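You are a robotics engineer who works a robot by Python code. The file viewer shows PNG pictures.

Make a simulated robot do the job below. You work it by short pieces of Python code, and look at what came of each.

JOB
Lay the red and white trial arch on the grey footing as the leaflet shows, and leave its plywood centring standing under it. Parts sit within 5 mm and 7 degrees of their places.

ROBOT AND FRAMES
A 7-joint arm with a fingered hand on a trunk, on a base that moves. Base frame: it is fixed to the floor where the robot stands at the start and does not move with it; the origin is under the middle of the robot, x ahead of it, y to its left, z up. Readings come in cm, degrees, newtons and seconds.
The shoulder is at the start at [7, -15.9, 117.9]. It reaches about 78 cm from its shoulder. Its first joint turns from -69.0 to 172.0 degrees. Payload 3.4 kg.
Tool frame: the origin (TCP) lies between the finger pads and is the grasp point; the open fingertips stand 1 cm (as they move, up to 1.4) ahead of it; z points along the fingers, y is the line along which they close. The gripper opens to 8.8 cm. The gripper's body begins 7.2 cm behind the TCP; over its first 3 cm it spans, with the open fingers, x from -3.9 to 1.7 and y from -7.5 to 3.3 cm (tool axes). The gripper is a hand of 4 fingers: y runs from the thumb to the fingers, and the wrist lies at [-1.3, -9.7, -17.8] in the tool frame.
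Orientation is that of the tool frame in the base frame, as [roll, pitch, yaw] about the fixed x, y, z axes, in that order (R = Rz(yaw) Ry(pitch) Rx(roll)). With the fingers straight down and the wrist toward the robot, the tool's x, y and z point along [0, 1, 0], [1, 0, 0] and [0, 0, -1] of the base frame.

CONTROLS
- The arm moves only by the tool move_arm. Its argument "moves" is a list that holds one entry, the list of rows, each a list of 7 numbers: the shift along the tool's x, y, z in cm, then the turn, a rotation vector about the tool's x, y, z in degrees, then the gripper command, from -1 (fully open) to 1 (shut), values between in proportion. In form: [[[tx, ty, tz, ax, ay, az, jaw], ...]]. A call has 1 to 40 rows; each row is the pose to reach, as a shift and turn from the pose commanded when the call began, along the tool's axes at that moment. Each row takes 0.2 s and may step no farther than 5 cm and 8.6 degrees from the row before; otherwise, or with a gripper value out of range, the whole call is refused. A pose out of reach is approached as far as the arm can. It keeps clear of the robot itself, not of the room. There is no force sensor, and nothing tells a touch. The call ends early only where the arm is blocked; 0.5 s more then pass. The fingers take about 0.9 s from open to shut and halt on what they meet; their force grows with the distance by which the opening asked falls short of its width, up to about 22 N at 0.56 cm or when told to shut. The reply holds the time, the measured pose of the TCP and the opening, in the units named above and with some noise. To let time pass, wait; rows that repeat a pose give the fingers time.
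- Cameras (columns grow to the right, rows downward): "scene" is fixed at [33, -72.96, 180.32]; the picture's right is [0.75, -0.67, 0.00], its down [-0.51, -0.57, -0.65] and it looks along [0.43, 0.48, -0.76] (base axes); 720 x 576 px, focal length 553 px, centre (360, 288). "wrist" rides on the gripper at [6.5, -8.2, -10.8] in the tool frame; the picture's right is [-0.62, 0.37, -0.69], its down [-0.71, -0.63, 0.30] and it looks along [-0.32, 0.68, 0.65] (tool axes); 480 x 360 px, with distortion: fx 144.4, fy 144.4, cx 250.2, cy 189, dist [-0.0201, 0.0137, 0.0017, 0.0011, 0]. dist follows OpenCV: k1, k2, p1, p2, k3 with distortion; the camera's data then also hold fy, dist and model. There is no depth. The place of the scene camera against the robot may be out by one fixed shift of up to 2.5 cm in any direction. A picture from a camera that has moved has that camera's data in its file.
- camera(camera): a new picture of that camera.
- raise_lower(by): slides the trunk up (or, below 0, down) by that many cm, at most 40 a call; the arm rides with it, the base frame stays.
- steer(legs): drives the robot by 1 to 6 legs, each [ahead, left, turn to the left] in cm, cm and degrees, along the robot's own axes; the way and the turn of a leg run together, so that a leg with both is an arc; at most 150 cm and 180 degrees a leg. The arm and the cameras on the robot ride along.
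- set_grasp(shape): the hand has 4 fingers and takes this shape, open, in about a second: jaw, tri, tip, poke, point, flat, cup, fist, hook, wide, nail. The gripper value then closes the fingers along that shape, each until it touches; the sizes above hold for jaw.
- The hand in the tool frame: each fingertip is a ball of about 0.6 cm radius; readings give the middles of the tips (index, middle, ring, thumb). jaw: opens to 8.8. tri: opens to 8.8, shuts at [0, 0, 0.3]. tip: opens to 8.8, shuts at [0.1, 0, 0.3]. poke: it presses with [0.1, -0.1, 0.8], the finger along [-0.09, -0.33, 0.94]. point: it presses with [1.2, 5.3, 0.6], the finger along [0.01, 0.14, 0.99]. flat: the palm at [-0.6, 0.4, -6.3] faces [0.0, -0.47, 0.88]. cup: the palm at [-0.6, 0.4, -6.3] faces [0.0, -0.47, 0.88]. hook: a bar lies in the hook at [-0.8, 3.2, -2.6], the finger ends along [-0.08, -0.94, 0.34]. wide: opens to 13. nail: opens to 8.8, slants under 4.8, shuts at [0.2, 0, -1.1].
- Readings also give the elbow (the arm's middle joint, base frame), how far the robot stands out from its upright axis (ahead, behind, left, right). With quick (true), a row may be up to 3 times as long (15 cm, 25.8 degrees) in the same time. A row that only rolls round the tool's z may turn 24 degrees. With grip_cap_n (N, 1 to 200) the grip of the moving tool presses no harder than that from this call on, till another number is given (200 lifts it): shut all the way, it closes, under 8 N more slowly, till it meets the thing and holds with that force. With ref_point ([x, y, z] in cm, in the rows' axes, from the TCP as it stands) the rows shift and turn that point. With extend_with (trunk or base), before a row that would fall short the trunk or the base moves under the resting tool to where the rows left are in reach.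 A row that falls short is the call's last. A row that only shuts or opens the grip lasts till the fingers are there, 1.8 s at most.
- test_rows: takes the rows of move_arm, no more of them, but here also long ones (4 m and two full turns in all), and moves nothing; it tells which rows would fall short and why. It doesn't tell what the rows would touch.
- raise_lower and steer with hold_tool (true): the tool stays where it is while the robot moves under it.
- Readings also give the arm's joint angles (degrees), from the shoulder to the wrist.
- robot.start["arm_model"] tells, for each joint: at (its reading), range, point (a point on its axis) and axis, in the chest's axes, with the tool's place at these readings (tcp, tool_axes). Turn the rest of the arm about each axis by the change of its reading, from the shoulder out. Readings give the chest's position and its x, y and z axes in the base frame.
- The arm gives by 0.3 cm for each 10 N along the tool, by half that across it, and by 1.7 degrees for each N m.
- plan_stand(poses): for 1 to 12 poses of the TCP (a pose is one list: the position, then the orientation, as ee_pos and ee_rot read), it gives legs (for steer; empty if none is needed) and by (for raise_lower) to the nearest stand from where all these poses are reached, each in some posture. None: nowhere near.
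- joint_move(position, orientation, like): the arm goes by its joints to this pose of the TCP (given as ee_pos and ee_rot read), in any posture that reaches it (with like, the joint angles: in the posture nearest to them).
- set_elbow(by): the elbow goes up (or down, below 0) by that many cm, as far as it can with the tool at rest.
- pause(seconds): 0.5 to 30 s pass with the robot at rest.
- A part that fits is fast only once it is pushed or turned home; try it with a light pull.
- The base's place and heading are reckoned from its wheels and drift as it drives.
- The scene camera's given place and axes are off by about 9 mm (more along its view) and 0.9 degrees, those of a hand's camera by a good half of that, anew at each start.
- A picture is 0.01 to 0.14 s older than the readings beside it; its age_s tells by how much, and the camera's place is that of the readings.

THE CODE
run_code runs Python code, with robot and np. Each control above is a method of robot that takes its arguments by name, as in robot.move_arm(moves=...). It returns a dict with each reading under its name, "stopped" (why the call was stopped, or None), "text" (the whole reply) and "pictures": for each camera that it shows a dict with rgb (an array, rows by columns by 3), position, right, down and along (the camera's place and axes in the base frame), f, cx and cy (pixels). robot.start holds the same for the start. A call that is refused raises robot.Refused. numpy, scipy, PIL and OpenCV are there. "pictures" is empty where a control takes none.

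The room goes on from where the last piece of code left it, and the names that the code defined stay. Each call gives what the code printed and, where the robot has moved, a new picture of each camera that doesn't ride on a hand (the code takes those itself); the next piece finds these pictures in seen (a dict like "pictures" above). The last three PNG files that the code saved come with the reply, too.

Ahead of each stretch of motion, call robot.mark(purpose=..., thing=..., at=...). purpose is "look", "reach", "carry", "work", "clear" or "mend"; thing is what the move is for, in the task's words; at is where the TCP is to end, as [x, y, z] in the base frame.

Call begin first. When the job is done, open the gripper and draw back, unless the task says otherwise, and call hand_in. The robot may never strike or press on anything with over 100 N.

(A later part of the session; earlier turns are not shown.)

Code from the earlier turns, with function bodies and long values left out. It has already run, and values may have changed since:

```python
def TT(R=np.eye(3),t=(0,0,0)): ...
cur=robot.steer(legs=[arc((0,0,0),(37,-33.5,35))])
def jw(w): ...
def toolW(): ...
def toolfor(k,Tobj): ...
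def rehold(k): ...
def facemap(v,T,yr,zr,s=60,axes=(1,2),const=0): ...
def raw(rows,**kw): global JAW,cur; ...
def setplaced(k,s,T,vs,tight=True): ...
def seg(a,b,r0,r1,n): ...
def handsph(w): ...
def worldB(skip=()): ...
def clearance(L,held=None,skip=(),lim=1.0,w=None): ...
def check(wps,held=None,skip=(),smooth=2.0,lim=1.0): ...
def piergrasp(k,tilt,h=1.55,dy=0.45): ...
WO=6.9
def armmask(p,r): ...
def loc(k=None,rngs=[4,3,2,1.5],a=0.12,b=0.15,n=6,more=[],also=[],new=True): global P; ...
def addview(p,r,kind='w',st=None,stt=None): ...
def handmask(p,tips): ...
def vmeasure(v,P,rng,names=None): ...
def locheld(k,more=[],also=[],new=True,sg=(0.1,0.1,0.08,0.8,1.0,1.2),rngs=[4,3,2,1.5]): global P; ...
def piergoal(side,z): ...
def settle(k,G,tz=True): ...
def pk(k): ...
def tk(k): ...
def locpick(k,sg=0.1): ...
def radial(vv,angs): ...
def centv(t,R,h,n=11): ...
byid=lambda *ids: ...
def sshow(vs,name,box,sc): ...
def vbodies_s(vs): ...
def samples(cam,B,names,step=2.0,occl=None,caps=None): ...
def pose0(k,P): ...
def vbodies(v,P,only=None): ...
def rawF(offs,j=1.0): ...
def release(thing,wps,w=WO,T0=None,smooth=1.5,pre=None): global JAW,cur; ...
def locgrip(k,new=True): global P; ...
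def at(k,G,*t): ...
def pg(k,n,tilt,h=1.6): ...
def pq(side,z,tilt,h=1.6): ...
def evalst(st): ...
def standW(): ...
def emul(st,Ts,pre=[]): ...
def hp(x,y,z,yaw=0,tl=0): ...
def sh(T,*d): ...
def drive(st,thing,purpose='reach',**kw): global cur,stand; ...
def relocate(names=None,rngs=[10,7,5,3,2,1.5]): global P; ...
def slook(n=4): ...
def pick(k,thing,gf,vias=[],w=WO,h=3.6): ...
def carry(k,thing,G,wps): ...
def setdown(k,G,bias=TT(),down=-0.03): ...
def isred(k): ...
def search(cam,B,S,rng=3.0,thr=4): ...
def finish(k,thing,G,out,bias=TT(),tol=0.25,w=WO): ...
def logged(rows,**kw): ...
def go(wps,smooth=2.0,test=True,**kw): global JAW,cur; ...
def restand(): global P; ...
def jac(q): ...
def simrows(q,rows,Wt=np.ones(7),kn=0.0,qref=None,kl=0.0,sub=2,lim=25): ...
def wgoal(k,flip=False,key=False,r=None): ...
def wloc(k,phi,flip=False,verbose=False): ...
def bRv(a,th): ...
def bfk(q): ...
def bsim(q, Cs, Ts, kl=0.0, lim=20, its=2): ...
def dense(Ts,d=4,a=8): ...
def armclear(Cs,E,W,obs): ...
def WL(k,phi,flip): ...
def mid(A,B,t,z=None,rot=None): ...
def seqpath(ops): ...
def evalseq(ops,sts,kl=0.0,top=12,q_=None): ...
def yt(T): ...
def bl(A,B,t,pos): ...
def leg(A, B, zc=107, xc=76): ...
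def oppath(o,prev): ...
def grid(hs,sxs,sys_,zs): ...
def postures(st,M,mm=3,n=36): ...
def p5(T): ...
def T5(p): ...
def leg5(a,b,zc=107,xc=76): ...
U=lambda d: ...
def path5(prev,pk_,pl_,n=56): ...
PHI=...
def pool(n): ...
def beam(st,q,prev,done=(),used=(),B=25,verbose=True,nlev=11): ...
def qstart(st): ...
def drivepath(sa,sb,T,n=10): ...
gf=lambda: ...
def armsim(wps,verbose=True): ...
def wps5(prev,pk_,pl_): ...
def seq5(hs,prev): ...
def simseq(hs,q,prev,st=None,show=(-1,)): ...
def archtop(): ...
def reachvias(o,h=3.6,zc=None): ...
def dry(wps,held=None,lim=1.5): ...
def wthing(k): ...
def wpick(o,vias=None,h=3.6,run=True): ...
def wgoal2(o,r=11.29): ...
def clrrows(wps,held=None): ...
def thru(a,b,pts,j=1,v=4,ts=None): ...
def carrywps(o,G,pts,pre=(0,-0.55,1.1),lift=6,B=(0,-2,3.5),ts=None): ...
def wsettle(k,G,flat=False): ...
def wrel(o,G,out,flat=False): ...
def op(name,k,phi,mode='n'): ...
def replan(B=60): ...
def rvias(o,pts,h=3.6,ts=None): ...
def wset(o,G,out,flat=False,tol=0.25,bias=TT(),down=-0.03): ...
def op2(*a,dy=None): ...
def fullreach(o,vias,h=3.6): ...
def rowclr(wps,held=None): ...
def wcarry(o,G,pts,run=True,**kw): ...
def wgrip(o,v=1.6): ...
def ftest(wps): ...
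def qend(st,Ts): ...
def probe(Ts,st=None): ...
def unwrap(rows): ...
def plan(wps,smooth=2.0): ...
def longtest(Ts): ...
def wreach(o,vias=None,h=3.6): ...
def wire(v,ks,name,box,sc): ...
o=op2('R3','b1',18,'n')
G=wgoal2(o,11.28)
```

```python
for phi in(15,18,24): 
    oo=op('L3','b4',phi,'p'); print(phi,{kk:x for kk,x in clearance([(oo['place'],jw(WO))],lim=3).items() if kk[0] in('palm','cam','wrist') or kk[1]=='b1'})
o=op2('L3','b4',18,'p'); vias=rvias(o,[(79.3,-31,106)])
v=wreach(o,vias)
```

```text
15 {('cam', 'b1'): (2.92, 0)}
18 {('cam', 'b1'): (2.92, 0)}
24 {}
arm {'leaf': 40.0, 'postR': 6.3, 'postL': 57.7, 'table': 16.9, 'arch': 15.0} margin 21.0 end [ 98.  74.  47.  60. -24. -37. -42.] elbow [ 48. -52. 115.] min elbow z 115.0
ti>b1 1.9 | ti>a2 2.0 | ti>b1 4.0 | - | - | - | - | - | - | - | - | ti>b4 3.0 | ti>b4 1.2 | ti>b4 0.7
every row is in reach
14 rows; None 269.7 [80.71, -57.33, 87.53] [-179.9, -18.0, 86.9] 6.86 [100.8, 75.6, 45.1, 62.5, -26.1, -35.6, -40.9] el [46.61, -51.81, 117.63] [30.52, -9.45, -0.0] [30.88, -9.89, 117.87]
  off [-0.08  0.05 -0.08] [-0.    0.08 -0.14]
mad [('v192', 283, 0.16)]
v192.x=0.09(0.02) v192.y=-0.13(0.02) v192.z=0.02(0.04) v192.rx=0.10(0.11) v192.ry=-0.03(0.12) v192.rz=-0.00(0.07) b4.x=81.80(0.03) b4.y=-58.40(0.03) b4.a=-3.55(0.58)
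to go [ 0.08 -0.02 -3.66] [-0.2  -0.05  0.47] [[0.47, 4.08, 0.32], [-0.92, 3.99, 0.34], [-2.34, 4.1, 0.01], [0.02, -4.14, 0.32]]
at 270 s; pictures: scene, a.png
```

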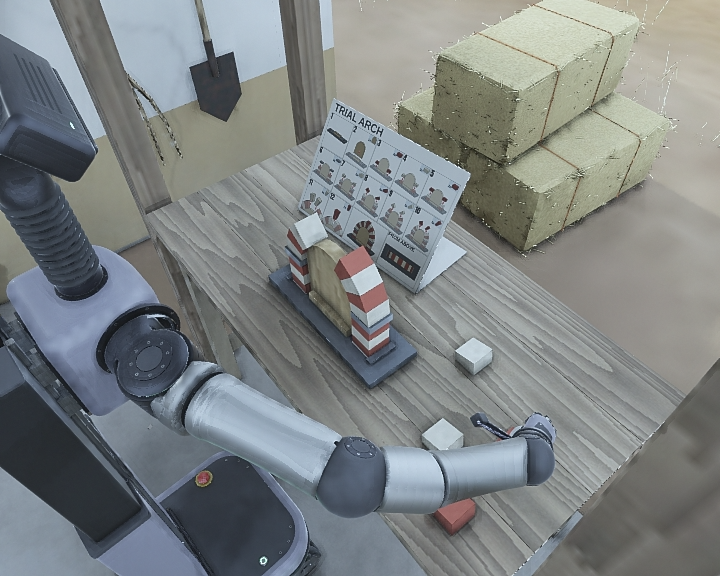

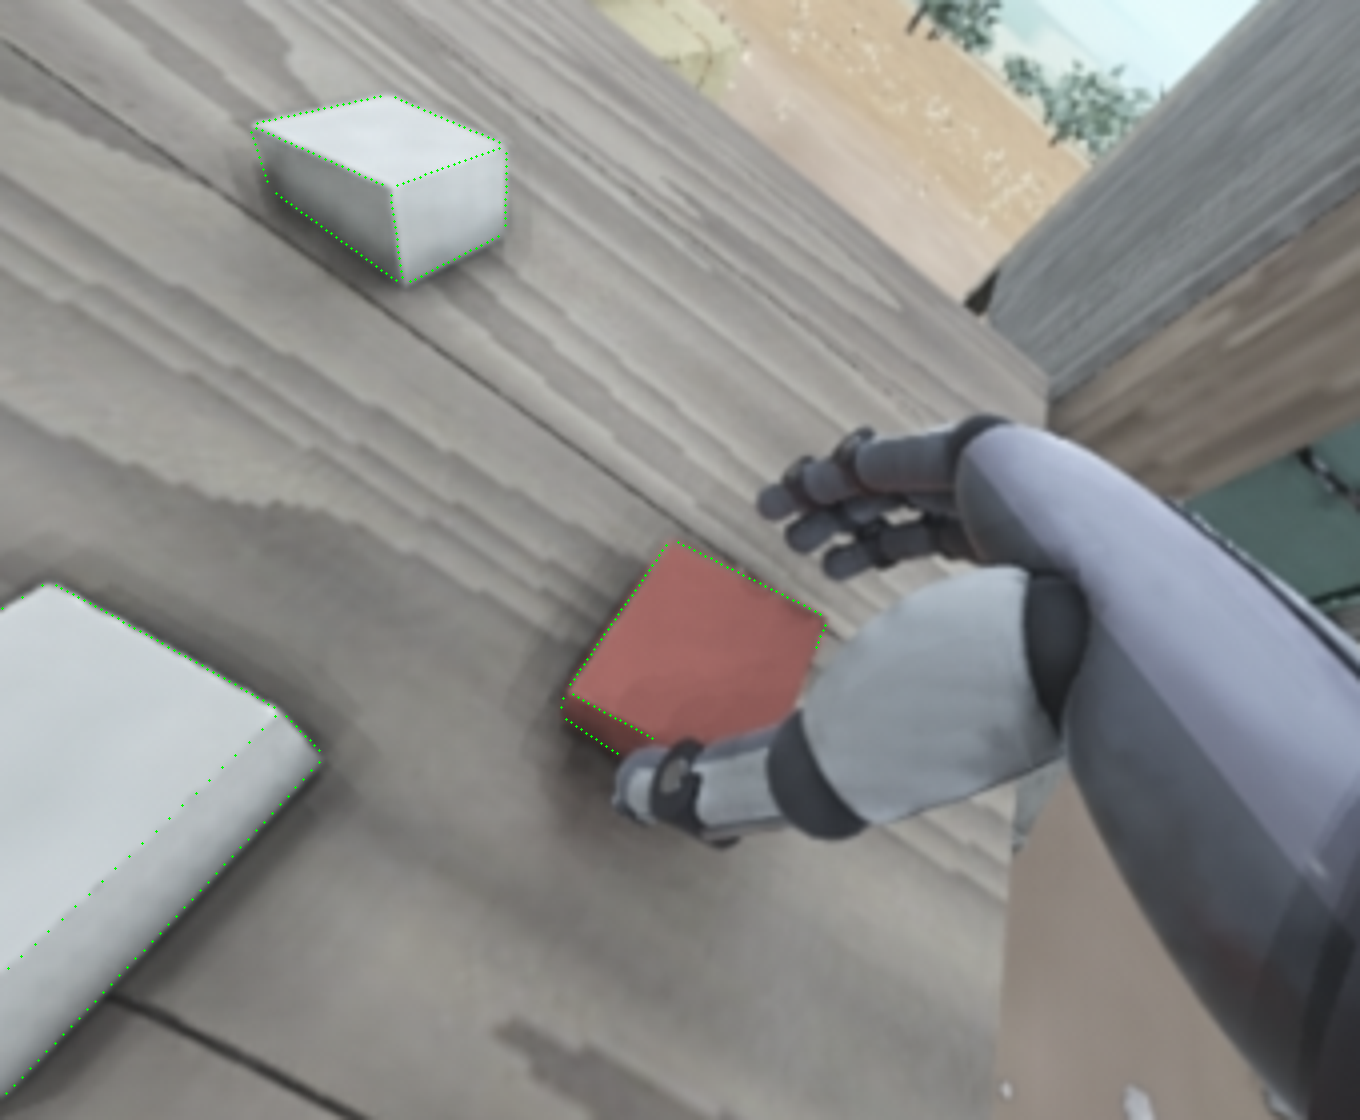

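```python
v=wgrip(o); G=wgoal2(o,11.28)
wcarry(o,G,[(80.5,-42,101),(79,-27,111),(78.8,-16,112.3)],run=False,lift=5.5,B=(0,-5,2.6))
```

```text
None 272.3 [80.82, -57.5, 84.04] [-179.8, -17.9, 86.3] 4.98 [89.9, 71.9, 49.1, 57.2, -15.3, -34.0, -49.5] el [48.46, -51.44, 116.0] [30.52, -9.45, -0.0] [30.89, -9.89, 117.87]
[[0.56, 3.09, 0.35], [-0.94, 3.13, 0.35], [-2.32, 3.09, 0.04], [0.1, -3.24, 0.27]]
  off [-0.   -0.1  -0.02] [ 0.19  0.17 -0.04]
mad [('v193', 296, 0.12)]
v193.x=-0.05(0.02) v193.y=0.09(0.01) v193.z=-0.07(0.04) v193.rx=-0.00(0.12) v193.ry=-0.03(0.13) v193.rz=0.04(0.07) b4h.x=-0.07(0.04) b4h.y=0.04(0.02) b4h.z=-0.01(0.04) b4h.rx=0.02(0.39) b4h.ry=0.28(0.47) b4h.rz=-1.41(0.50)
grasp [0.04 0.59 2.03] planned [0.   0.7  1.95]
arm {'leaf': 21.5, 'postR': 6.2, 'postL': 58.8, 'table': 13.9, 'arch': 8.7} margin 20.0 end [ 103.   22.   75.   68.  -30.  -93. -145.] elbow [ 65. -34. 121.] min elbow z 114.0
HE>a6 3.9 | - | - | HE>a6 3.6 | HE>a6 3.1 | - | - | - | - | - | - | - | - | - | - | - | - | - | HE>a2 3.6 | HE>b1 3.5 | HE>b1 2.8 | HE>b1 2.5 | HE>b1 2.7 | - | - | HE>a5 3.3 | HE>a5 2.2 | HE>a5 1.7 | HE>c 1.2 | HE>c 0.7
(30, 'every row is in reach')
at 272 s; pictures: scene, b.png
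```

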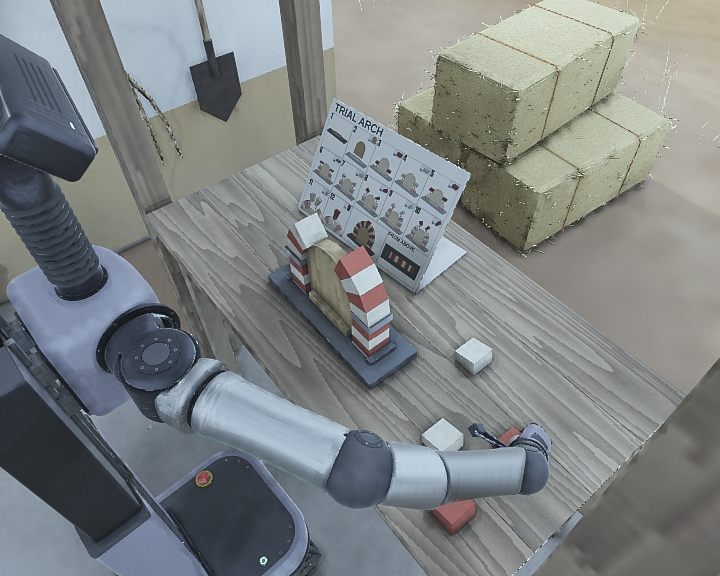

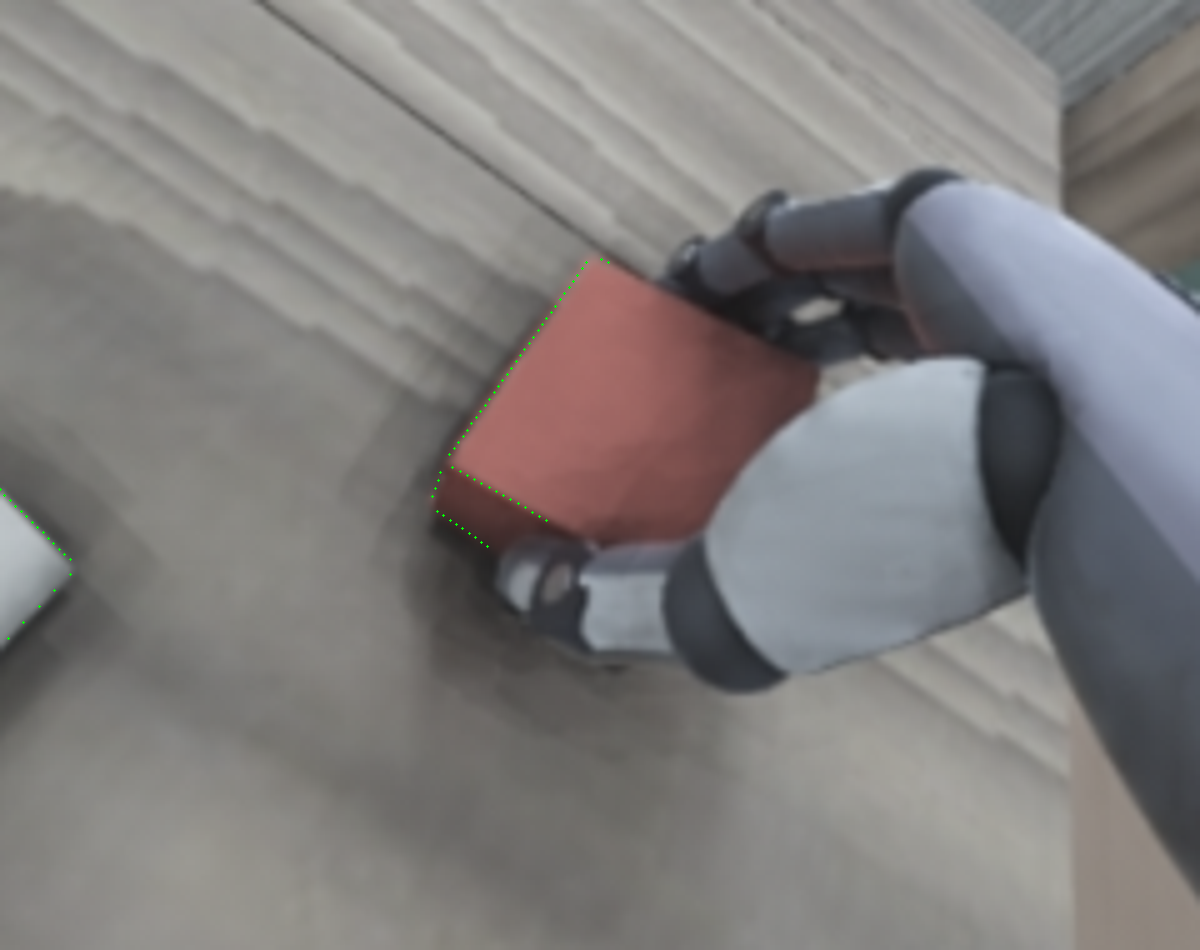

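```python
v=wcarry(o,G,[(80.5,-42,101),(79,-27,111),(78.8,-16,112.3)],lift=5.5,B=(0,-5,2.6))
```

```text
arm {'leaf': 21.5, 'postR': 6.2, 'postL': 58.8, 'table': 13.9, 'arch': 8.7} margin 20.0 end [ 103.   22.   75.   68.  -30.  -93. -145.] elbow [ 65. -34. 121.] min elbow z 114.0
HE>a6 3.9 | - | - | HE>a6 3.6 | HE>a6 3.1 | - | - | - | - | - | - | - | - | - | - | - | - | - | HE>a2 3.6 | HE>b1 3.5 | HE>b1 2.8 | HE>b1 2.5 | HE>b1 2.7 | - | - | HE>a5 3.3 | HE>a5 2.2 | HE>a5 1.7 | HE>c 1.2 | HE>c 0.7
(30, 'every row is in reach')
{('HELD', 'table'): (0.47, 0), ('HELD', 'c'): (0.74, 28)}
30 rows; None 279.4 [78.12, -6.63, 105.13] [-178.6, 30.4, -92.0] 5.03 [102.1, 22.0, 76.4, 68.7, -31.3, -92.6, -143.8] el [64.11, -33.17, 122.73] [30.52, -9.45, -0.0] [30.97, -9.84, 117.64]
  off [-0.14 -0.17  0.43] [0.08 0.5  0.29]
mad [('v194', 833, 0.31)]
v194.x=0.26(0.01) v194.y=-0.11(0.01) v194.z=-0.09(0.01) v194.rx=-0.11(0.04) v194.ry=0.04(0.06) v194.rz=-0.02(0.05) b4h2.x=0.01(0.04) b4h2.y=-0.03(0.04) b4h2.z=-0.06(0.06) b4h2.rx=0.02(0.69) b4h2.ry=0.12(0.58) b4h2.rz=0.30(0.55)
b4 from goal [-0.28 -0.35  0.74] [0.57 0.19 0.03]
at 279 s; pictures: scene, a.png
```

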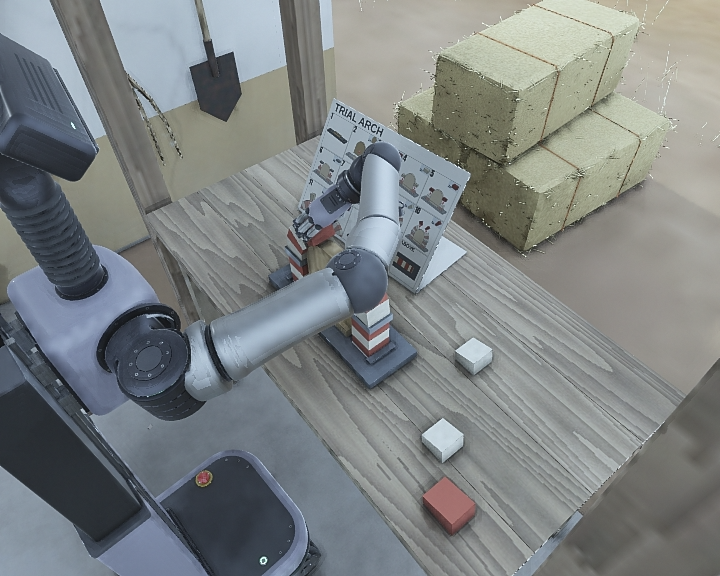

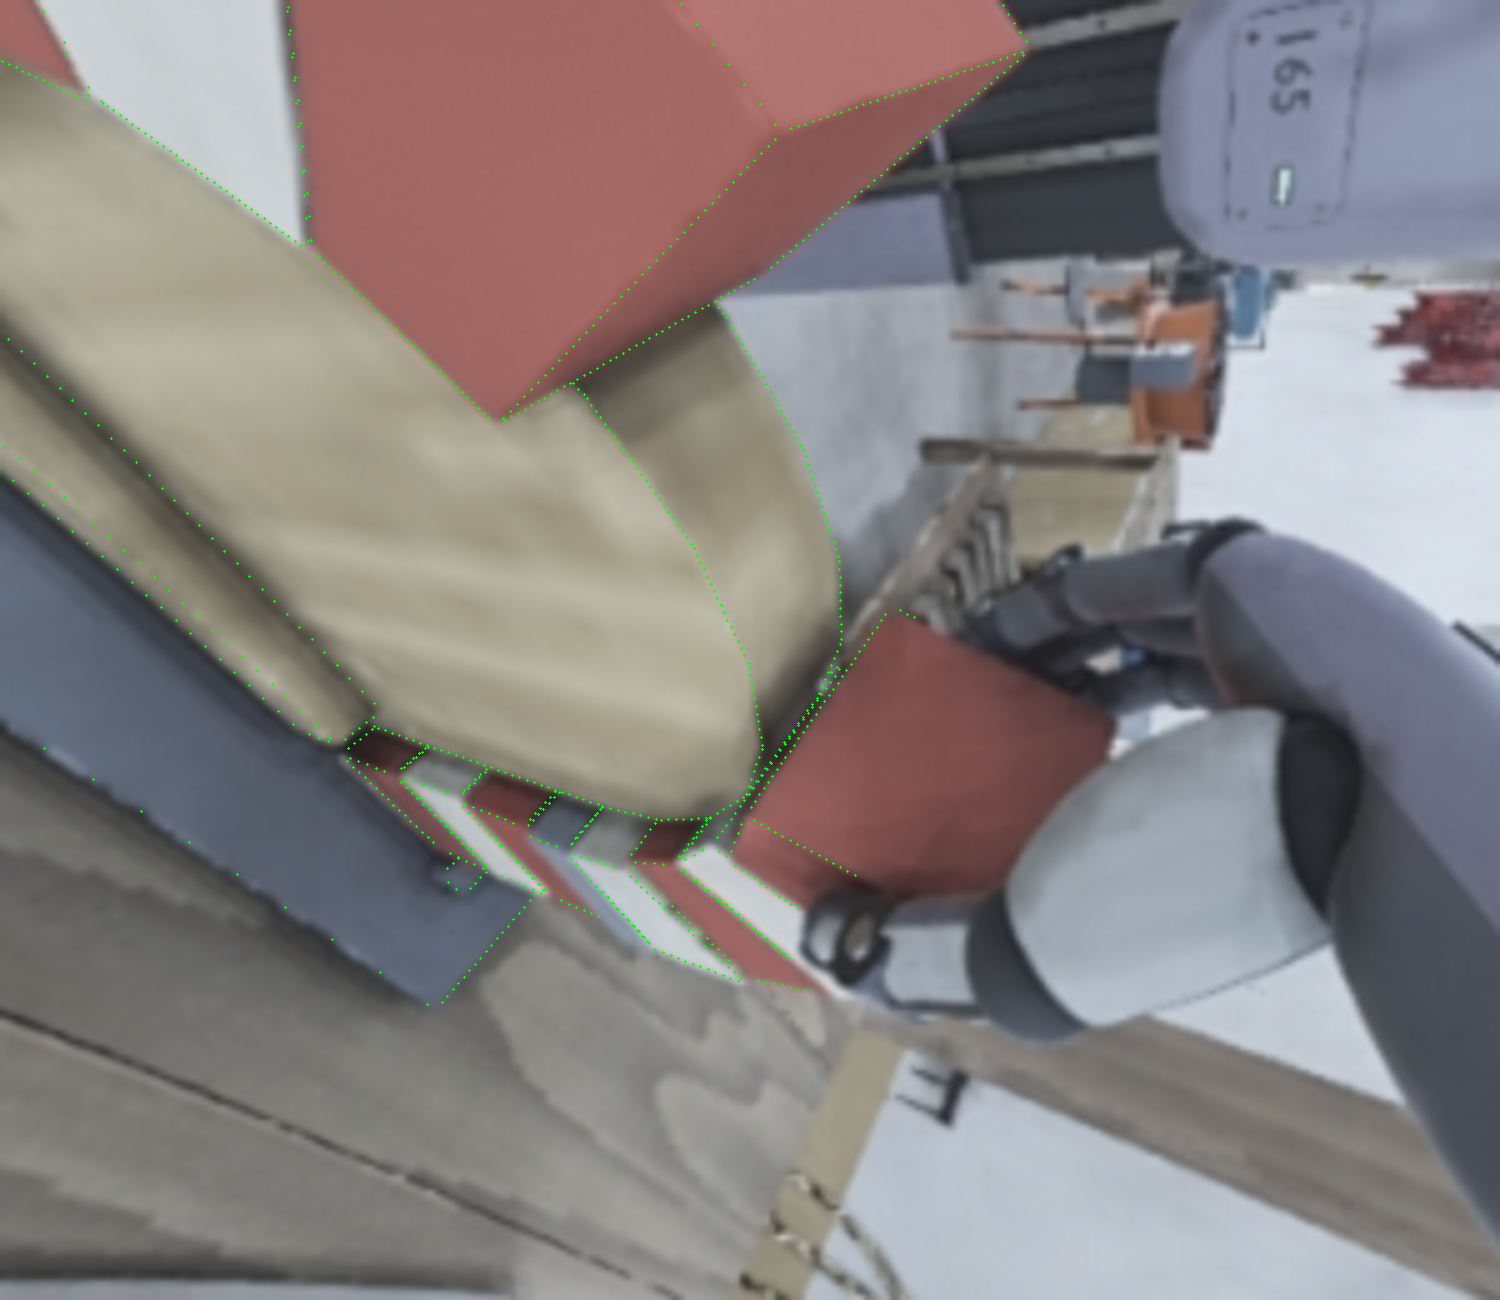

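```python
v=wset(o,G,[((0,0.0,2.4),2.0),((0,-0.8,6.5),3)],down=-0.08)
PHI['R4']=[(22,'n'),(28,'n'),(35,'n')]; PHI['L4']=[(22,'p'),(28,'p'),(35,'p'),(28,'n'),(36,'n')]
S=replan(B=100)
for s in S[1:6]: print('pen %d rows %d m %d'%(s['pen'],s['rows'],s['m']),' '.join('%s:%s,%d%s(%d/%d)'%x for x in s['h']))
```

```text
4 rows; None 280.7 [77.86, -6.38, 104.16] [-178.8, 31.1, -92.1] 5.03 [101.3, 22.3, 76.2, 69.9, -31.4, -91.2, -144.2] el [64.02, -33.35, 122.4] [30.52, -9.45, -0.0] [30.97, -9.84, 117.64]
  off [-0.09  0.18 -0.08] [ 0.16 -0.14  0.08]
mad [('v195', 769, 0.27)]
v195.x=0.14(0.01) v195.y=-0.13(0.01) v195.z=-0.03(0.01) v195.rx=-0.10(0.04) v195.ry=0.00(0.06) v195.rz=-0.03(0.05) b4h3.x=0.00(0.04) b4h3.y=-0.02(0.04) b4h3.z=-0.03(0.06) b4h3.rx=0.02(0.68) b4h3.ry=0.09(0.56) b4h3.rz=-0.03(0.57)
b4 from goal [ 0.05 -0.02  0.01] [-0.12  0.16 -0.06]
clear {}
None 283.1 [77.68, -7.03, 110.6] [-178.8, 31.1, -92.1] 7.15 [106.5, 22.7, 79.9, 67.9, -28.8, -97.5, -139.9] el [63.61, -33.39, 124.94] [30.52, -9.45, -0.0] [30.93, -9.84, 117.66]
mad [('v196', 814, 0.27)]
v196.x=0.02(0.01) v196.y=-0.19(0.01) v196.z=-0.14(0.02) v196.rx=-0.10(0.04) v196.ry=0.19(0.07) v196.rz=0.03(0.06) b4p.x=0.05(0.03) b4p.y=-0.08(0.05) b4p.z=-0.04(0.07) b4p.rx=0.04(0.68) b4p.ry=-0.11(0.59) b4p.rz=-0.33(0.67)
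b4 from goal [ 0.05 -0.08 -0.04] [ 0.04 -0.11 -0.33]
(31.4, -9.9, 0.2, 115.5) pen 5 rows 127 m 11 R4:a6,35n(11/9) L4:a4,22p(12/7) K:key,25p(14/2)
pen 238 rows 119 m -1 L4:a4,22p(15/8) R4:a6,35n(11/9) K:key,36n(-1/0)
at 283 s; pictures: scene, a.png, b.png
```

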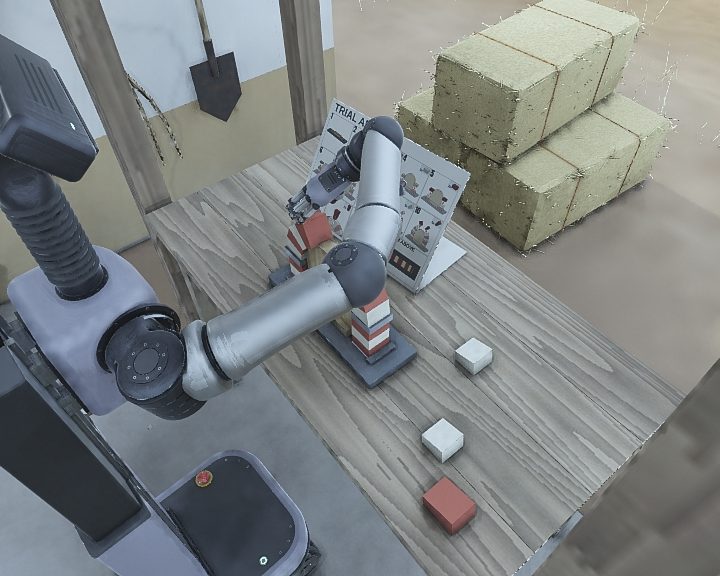

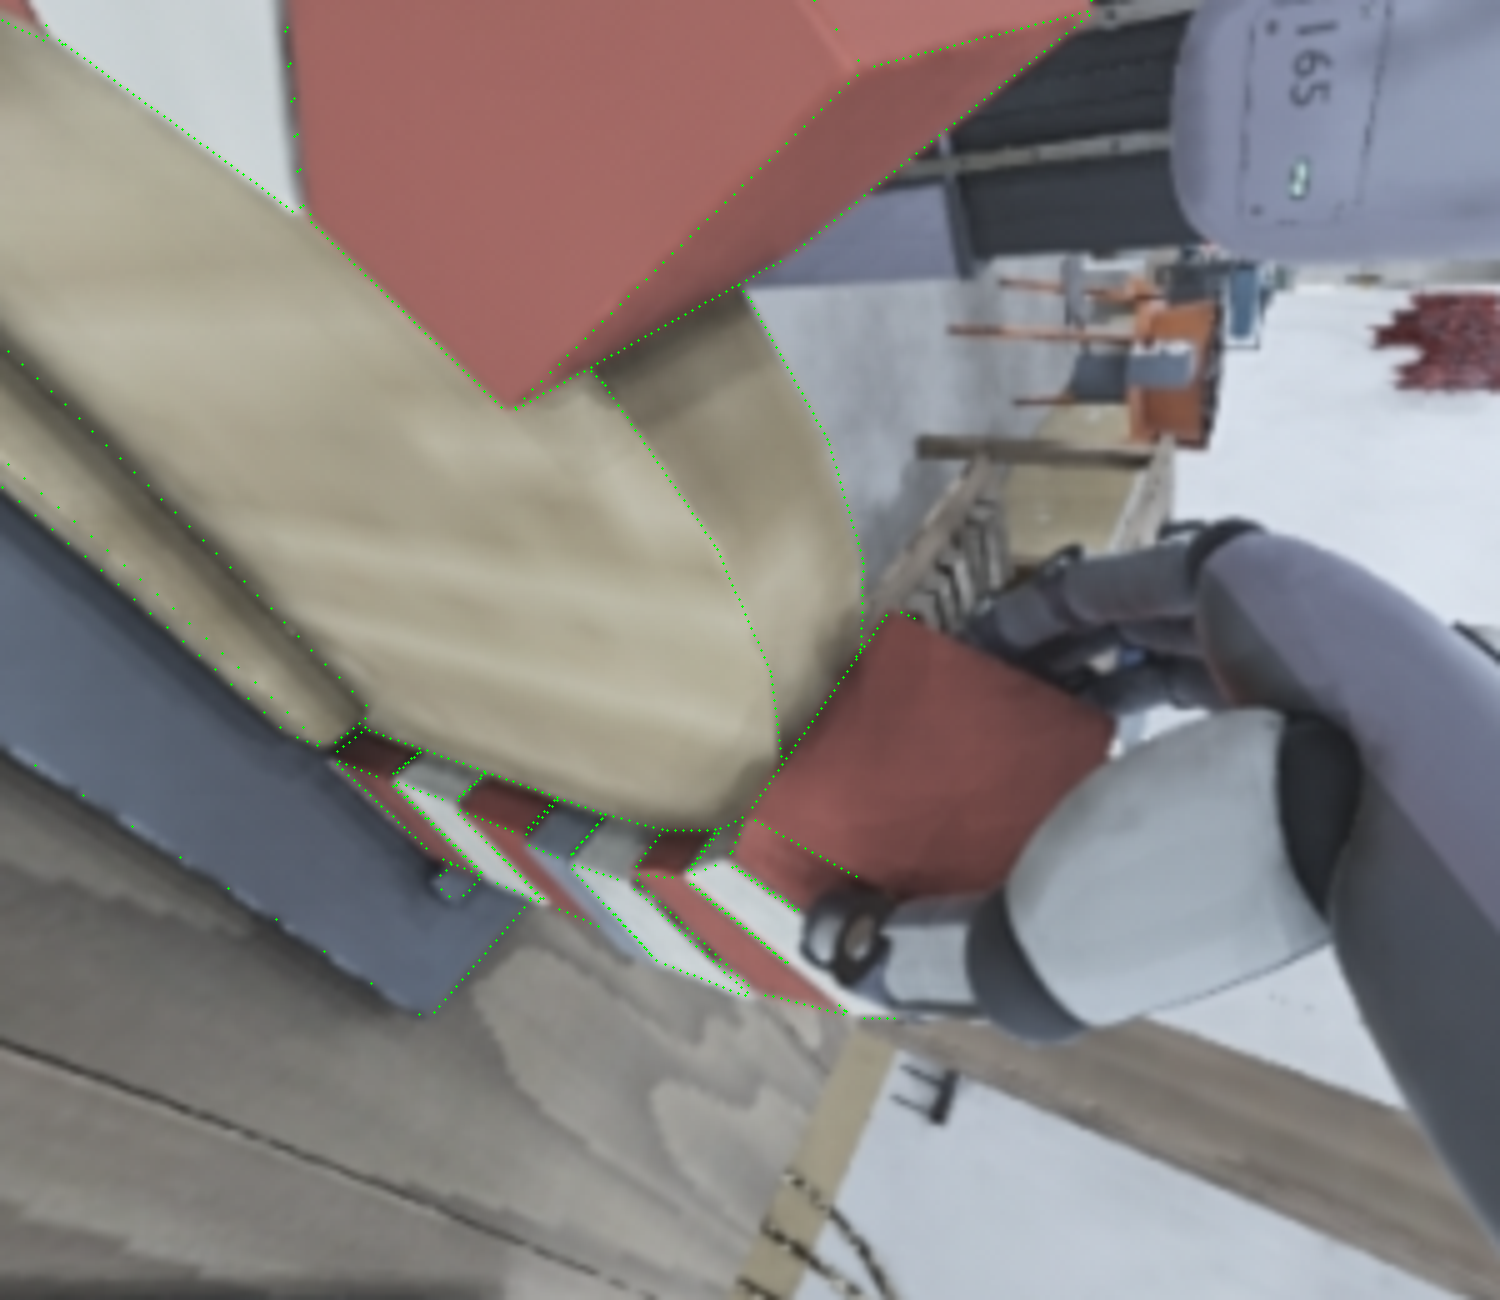

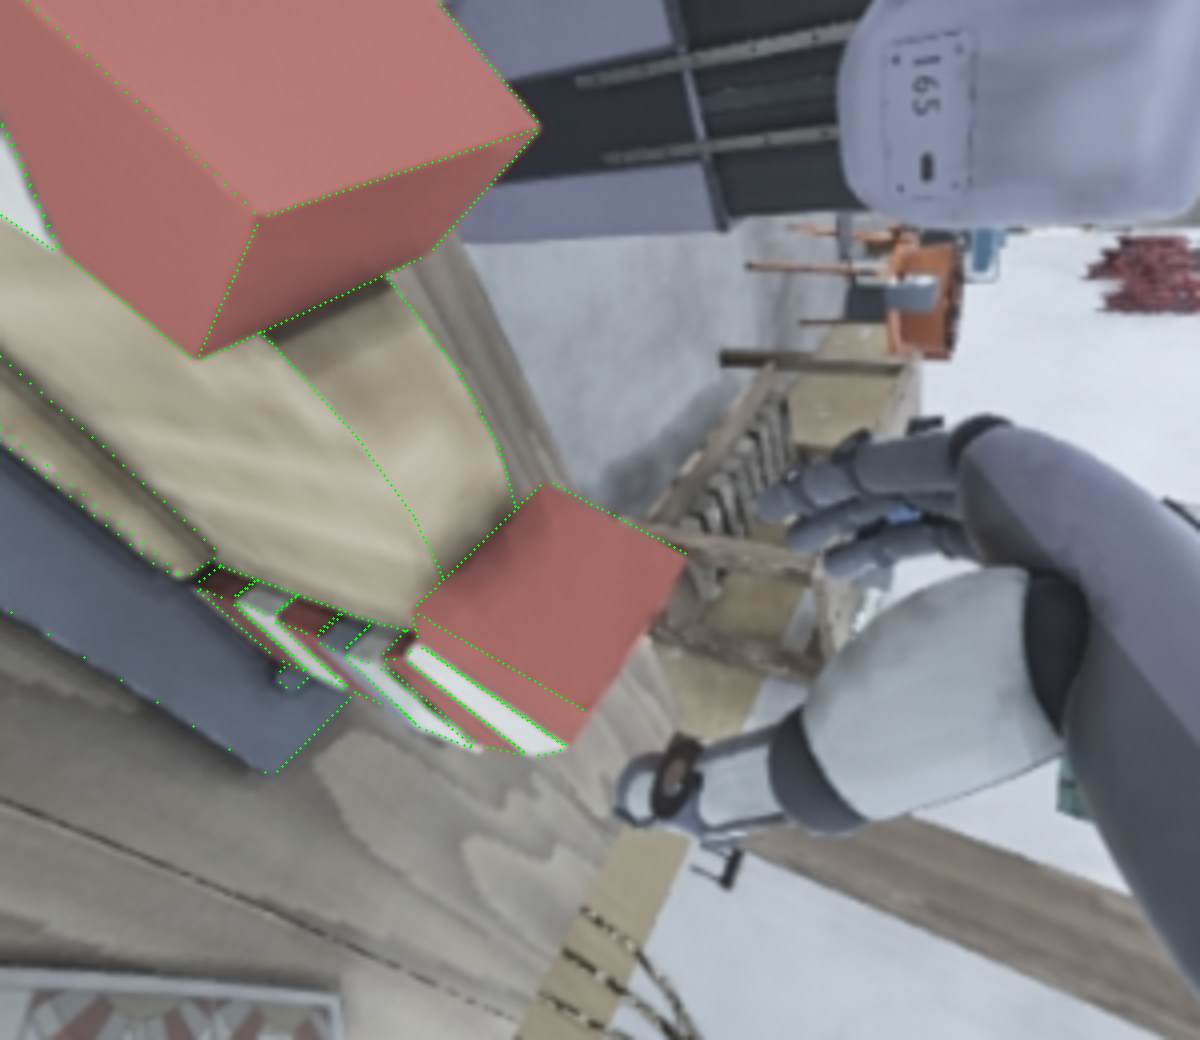

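```python
o=op2('R4','a6',31,'n'); print(o['l'][:3,3]); simseq([('R4','a6',31,'n'),('L4','a4',28,'p'),('K','key',28,'p')],np.array(cur['joint angles']),p5(toolW())-U(4))
print({kk:x for kk,x in clearance([(o['pick'],jw(WO))],lim=2.5).items()}); print({kk:x for kk,x in clearance([(o['place'],jw(WO))],lim=3).items() if kk[0] in('palm','cam','wrist')})
vias=rvias(o,[(78.3,-15,110.3),(77,-27,108.5),(75,-39,99)])
v=wreach(o,vias)
```

```text
[0.  0.2 2.2]
('R4', 'a6', 31, 'n') min 12.0 joint 4 at [ 76. -30. 101.  -3.  -5.] q [ 117.   74.   69.  132. -117.  -75.   64.] end [ 117.   20.   70.  111. -109. -102.   77.] el [ 63. -33. 127.] err 0.0
('L4', 'a4', 28, 'p') min 12.0 joint 6 at [ 78. -15. 106.  -3. -34.] q [ 119.   21.   72.  110. -107. -103.   74.] end [  86.   29.  102.   72.  -45. -100. -139.] el [ 64. -37. 114.] err 0.0
('K', 'key', 28, 'p') min 12.0 joint 6 at [ 79.  -9. 107. 177. -37.] q [  90.   28.  104.   70.  -43. -103. -136.] end [  84.   39.  102.   75.  -34.  -97. -152.] el [ 62. -41. 114.] err 0.0
{('tip', 'table'): (0.2, 0), ('finger', 'table'): (0.92, 0), ('thumb', 'table'): (2.05, 0), ('tip', 'a6'): (0.71, 0), ('finger', 'a6'): (0.44, 0), ('wrist', 'a6'): (2.38, 0), ('thumb', 'a6'): (0.48, 0)}
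{}
arm {'leaf': 24.7, 'postR': 10.7, 'postL': 61.0, 'table': 15.2, 'arch': 15.1} margin 17.0 end [125. 103.  35.  94. -55. -36. -18.] elbow [ 36. -53. 111.] min elbow z 111.0
ti>b4 1.8 | ti>b4 2.0 | ti>b4 2.7 | th>b1 3.9 | ti>b1 2.5 | ti>b1 3.3 | ti>b1 2.2 | ti>b1 2.4 | ti>b1 3.0 | ti>a2 3.1 | ti>a2 3.5 | ti>b2 3.9 | ti>b2 3.7 | - | - | - | - | - | - | - | - | - | - | - | ti>a6 2.3 | ti>a6 0.7 | ti>a6 0.7
every row is in reach
27 rows; None 288.9 [72.52, -47.89, 87.68] [179.8, -31.0, 86.9] 7.15 [123.5, 102.3, 34.8, 94.6, -54.6, -35.3, -18.7] el [35.07, -53.08, 113.63] [30.52, -9.45, -0.0] [30.84, -9.95, 118.06]
  off [0.05 0.29 0.04] [-0.04  0.17 -0.28]
mad [('v197', 676, 0.2)]
v197.x=0.00(0.03) v197.y=-0.12(0.01) v197.z=0.03(0.02) v197.rx=0.07(0.08) v197.ry=-0.09(0.10) v197.rz=-0.07(0.06) a6.x=73.40(0.03) a6.y=-48.39(0.03) a6.a=-3.53(0.57)
to go [-0.18 -0.1  -3.56] [-0.16 -0.08  0.56] [[0.51, 4.0, 0.44], [-1.02, 4.09, 0.33], [-2.26, 4.06, -0.08], [-0.01, -4.17, 0.38]]
at 289 s; pictures: scene, a.png
```

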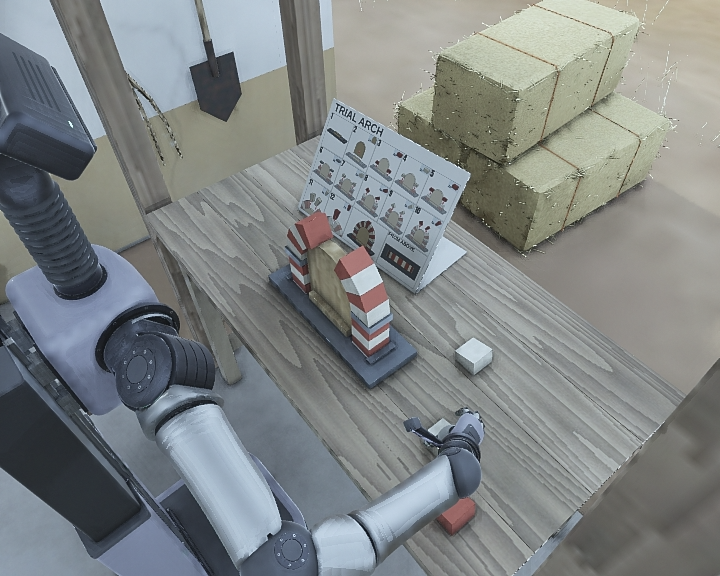

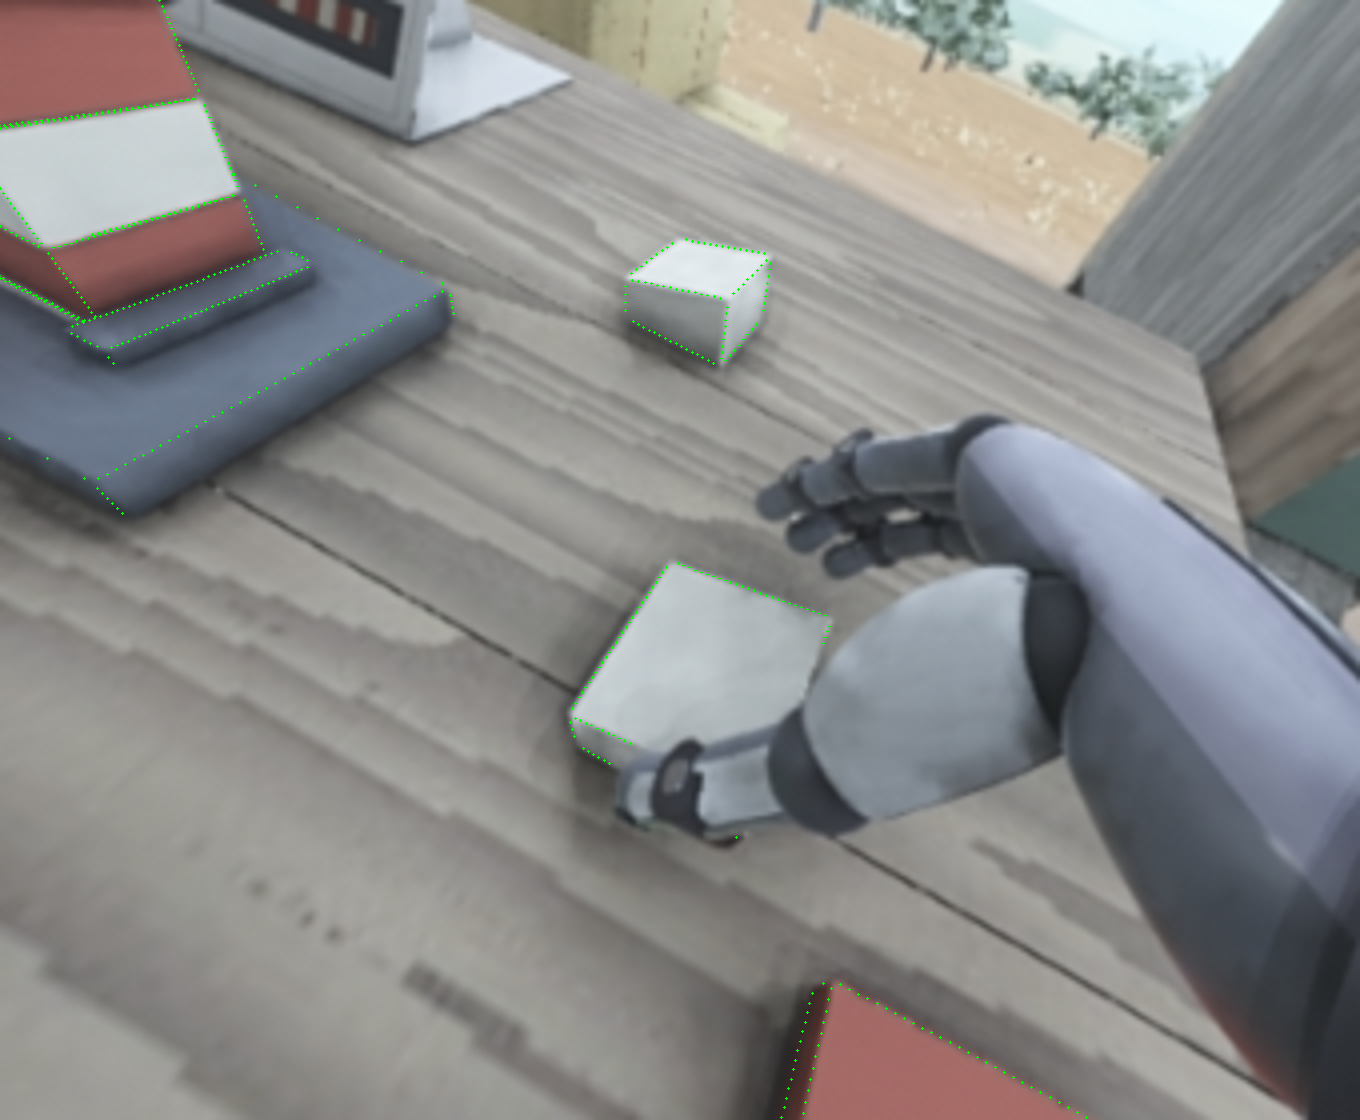

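```python
o['l']=TT(o['l'][:3,:3],(0,0.2,2.25)); v=wgrip(o); G=wgoal2(o,11.29)
v=wcarry(o,G,[(75.5,-38,102),(77.5,-25,112)],lift=5.5,B=(0,-6,2.6),pre=(0,-0.85,1.05))
```

```text
None 292.5 [72.37, -47.84, 84.11] [179.9, -31.1, 86.4] 4.93 [130.2, 98.7, 19.9, 90.8, -42.4, -29.4, -30.0] el [36.76, -53.18, 113.74] [30.52, -9.45, -0.0] [30.86, -9.97, 118.06]
[[0.49, 3.02, 0.28], [-1.02, 3.04, 0.34], [-2.34, 2.98, 0.01], [0.02, -3.3, 0.32]]
  off [-0.01  0.05  0.06] [-0.03  0.21 -0.14]
mad [('v198', 593, 0.24)]
v198.x=-0.00(0.03) v198.y=-0.04(0.01) v198.z=0.01(0.03) v198.rx=-0.05(0.08) v198.ry=-0.04(0.11) v198.rz=-0.03(0.07) a6h.x=-0.15(0.03) a6h.y=0.06(0.02) a6h.z=-0.01(0.04) a6h.rx=0.04(0.38) a6h.ry=0.24(0.44) a6h.rz=-1.12(0.47)
grasp [0.15 0.16 2.19] planned [0.   0.2  2.25]
arm {'leaf': 37.4, 'postR': 10.6, 'postL': 47.2, 'table': 12.0, 'arch': 11.2} margin 10.0 end [ 115.   20.   73.  109. -110. -103.   74.] elbow [ 64. -33. 127.] min elbow z 112.0
th>key 2.8 | HE>key 2.7 | HE>key 2.7 | - | - | - | - | - | - | - | - | - | HE>a2 3.2 | HE>b1 1.5 | HE>b1 1.3 | HE>b1 2.1 | HE>b1 1.7 | HE>b1 1.3 | HE>c 1.1
(19, 'every row is in reach')
Traceback (most recent call last):
  File "code145", line 2, in <module>
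    v=wcarry(o,G,[(75.5,-38,102),(77.5,-25,112)],lift=5.5,B=(0,-6,2.6),pre=(0,-0.85,1.05))
  File "code110", line 9, in wcarry
    if c[4:-3].min()<1.5 or c.min()<0.4 or min(cl.values())<1: raise RuntimeError('too close')
                                                               ^^^^^^^^^^^^^^^^^^^^^^^^^^^^^^^
RuntimeError: too close
at 293 s; pictures: scene, b.png
```

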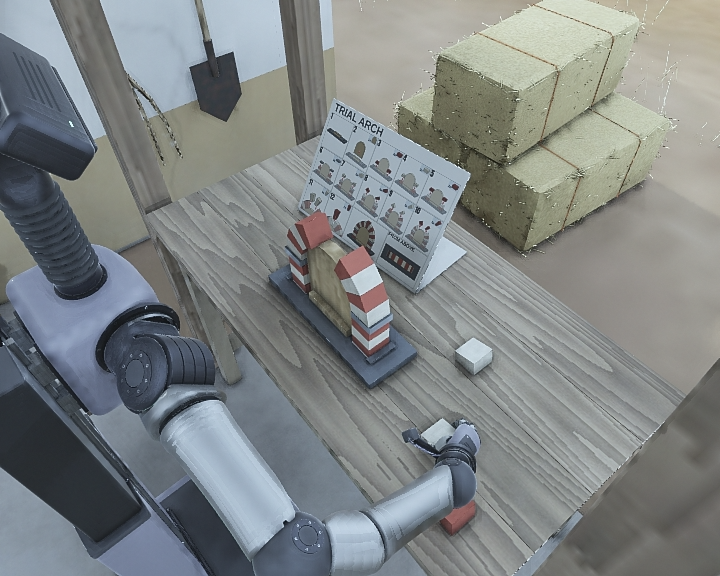

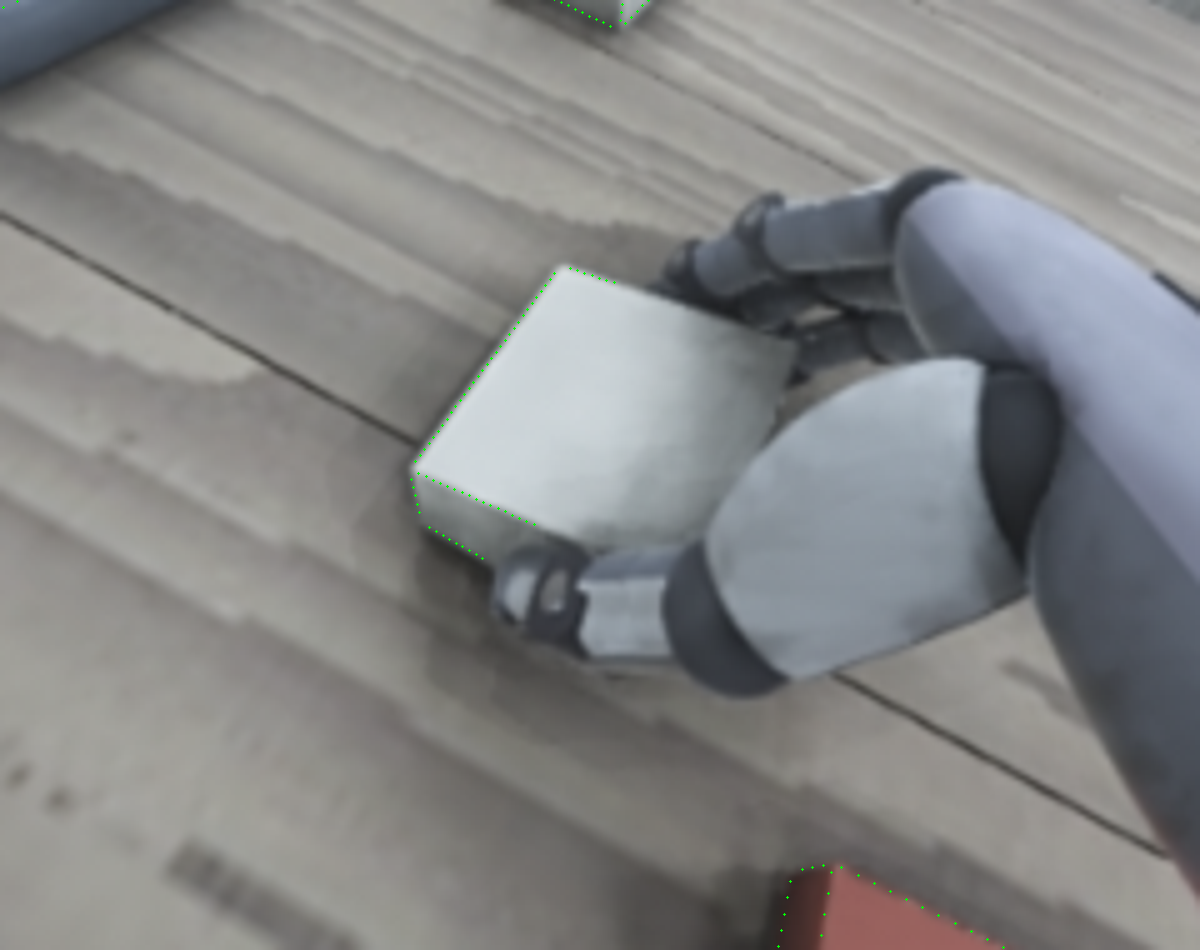

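```python
v=wcarry(o,G,[(75.5,-38,102.5),(77.8,-24,113.3)],lift=5.5,B=(0,-6.9,2.8),pre=(0,-0.85,1.05))
```

```text
arm {'leaf': 37.4, 'postR': 10.6, 'postL': 47.2, 'table': 12.0, 'arch': 11.2} margin 10.0 end [ 115.   20.   73.  109. -110. -103.   74.] elbow [ 64. -33. 127.] min elbow z 112.0
th>key 2.8 | HE>key 2.7 | HE>key 2.6 | - | - | - | - | - | - | - | - | - | - | HE>b1 3.0 | HE>b1 1.9 | HE>b1 2.3 | HE>b1 2.1 | HE>b1 1.6 | HE>b1 1.3 | HE>c 1.1
(20, 'every row is in reach')
{('tip', 'table'): (0.88, 0), ('HELD', 'table'): (0.45, 0)}
20 rows; None 297.7 [77.9, -13.74, 106.88] [-178.8, 34.7, 87.8] 4.89 [123.7, 16.0, 65.1, 108.6, -102.3, -96.0, 76.6] el [61.08, -30.41, 132.09] [30.52, -9.45, -0.0] [30.89, -9.88, 117.82]
  off [ 0.3   0.25 -0.05] [ 0.14 -0.28  0.19]
mad [('v199', 1051, 0.31)]
v199.x=-0.20(0.01) v199.y=-0.11(0.01) v199.z=-0.07(0.01) v199.rx=0.04(0.03) v199.ry=0.11(0.05) v199.rz=0.01(0.04) a6h2.x=0.01(0.04) a6h2.y=0.06(0.03) a6h2.z=0.00(0.05) a6h2.rx=0.12(0.70) a6h2.ry=0.16(0.51) a6h2.rz=-0.32(0.54)
a6 from goal [ 0.14 -0.77  1.2 ] [-0.05  0.41 -0.4 ]
at 298 s; pictures: scene, a.png
```

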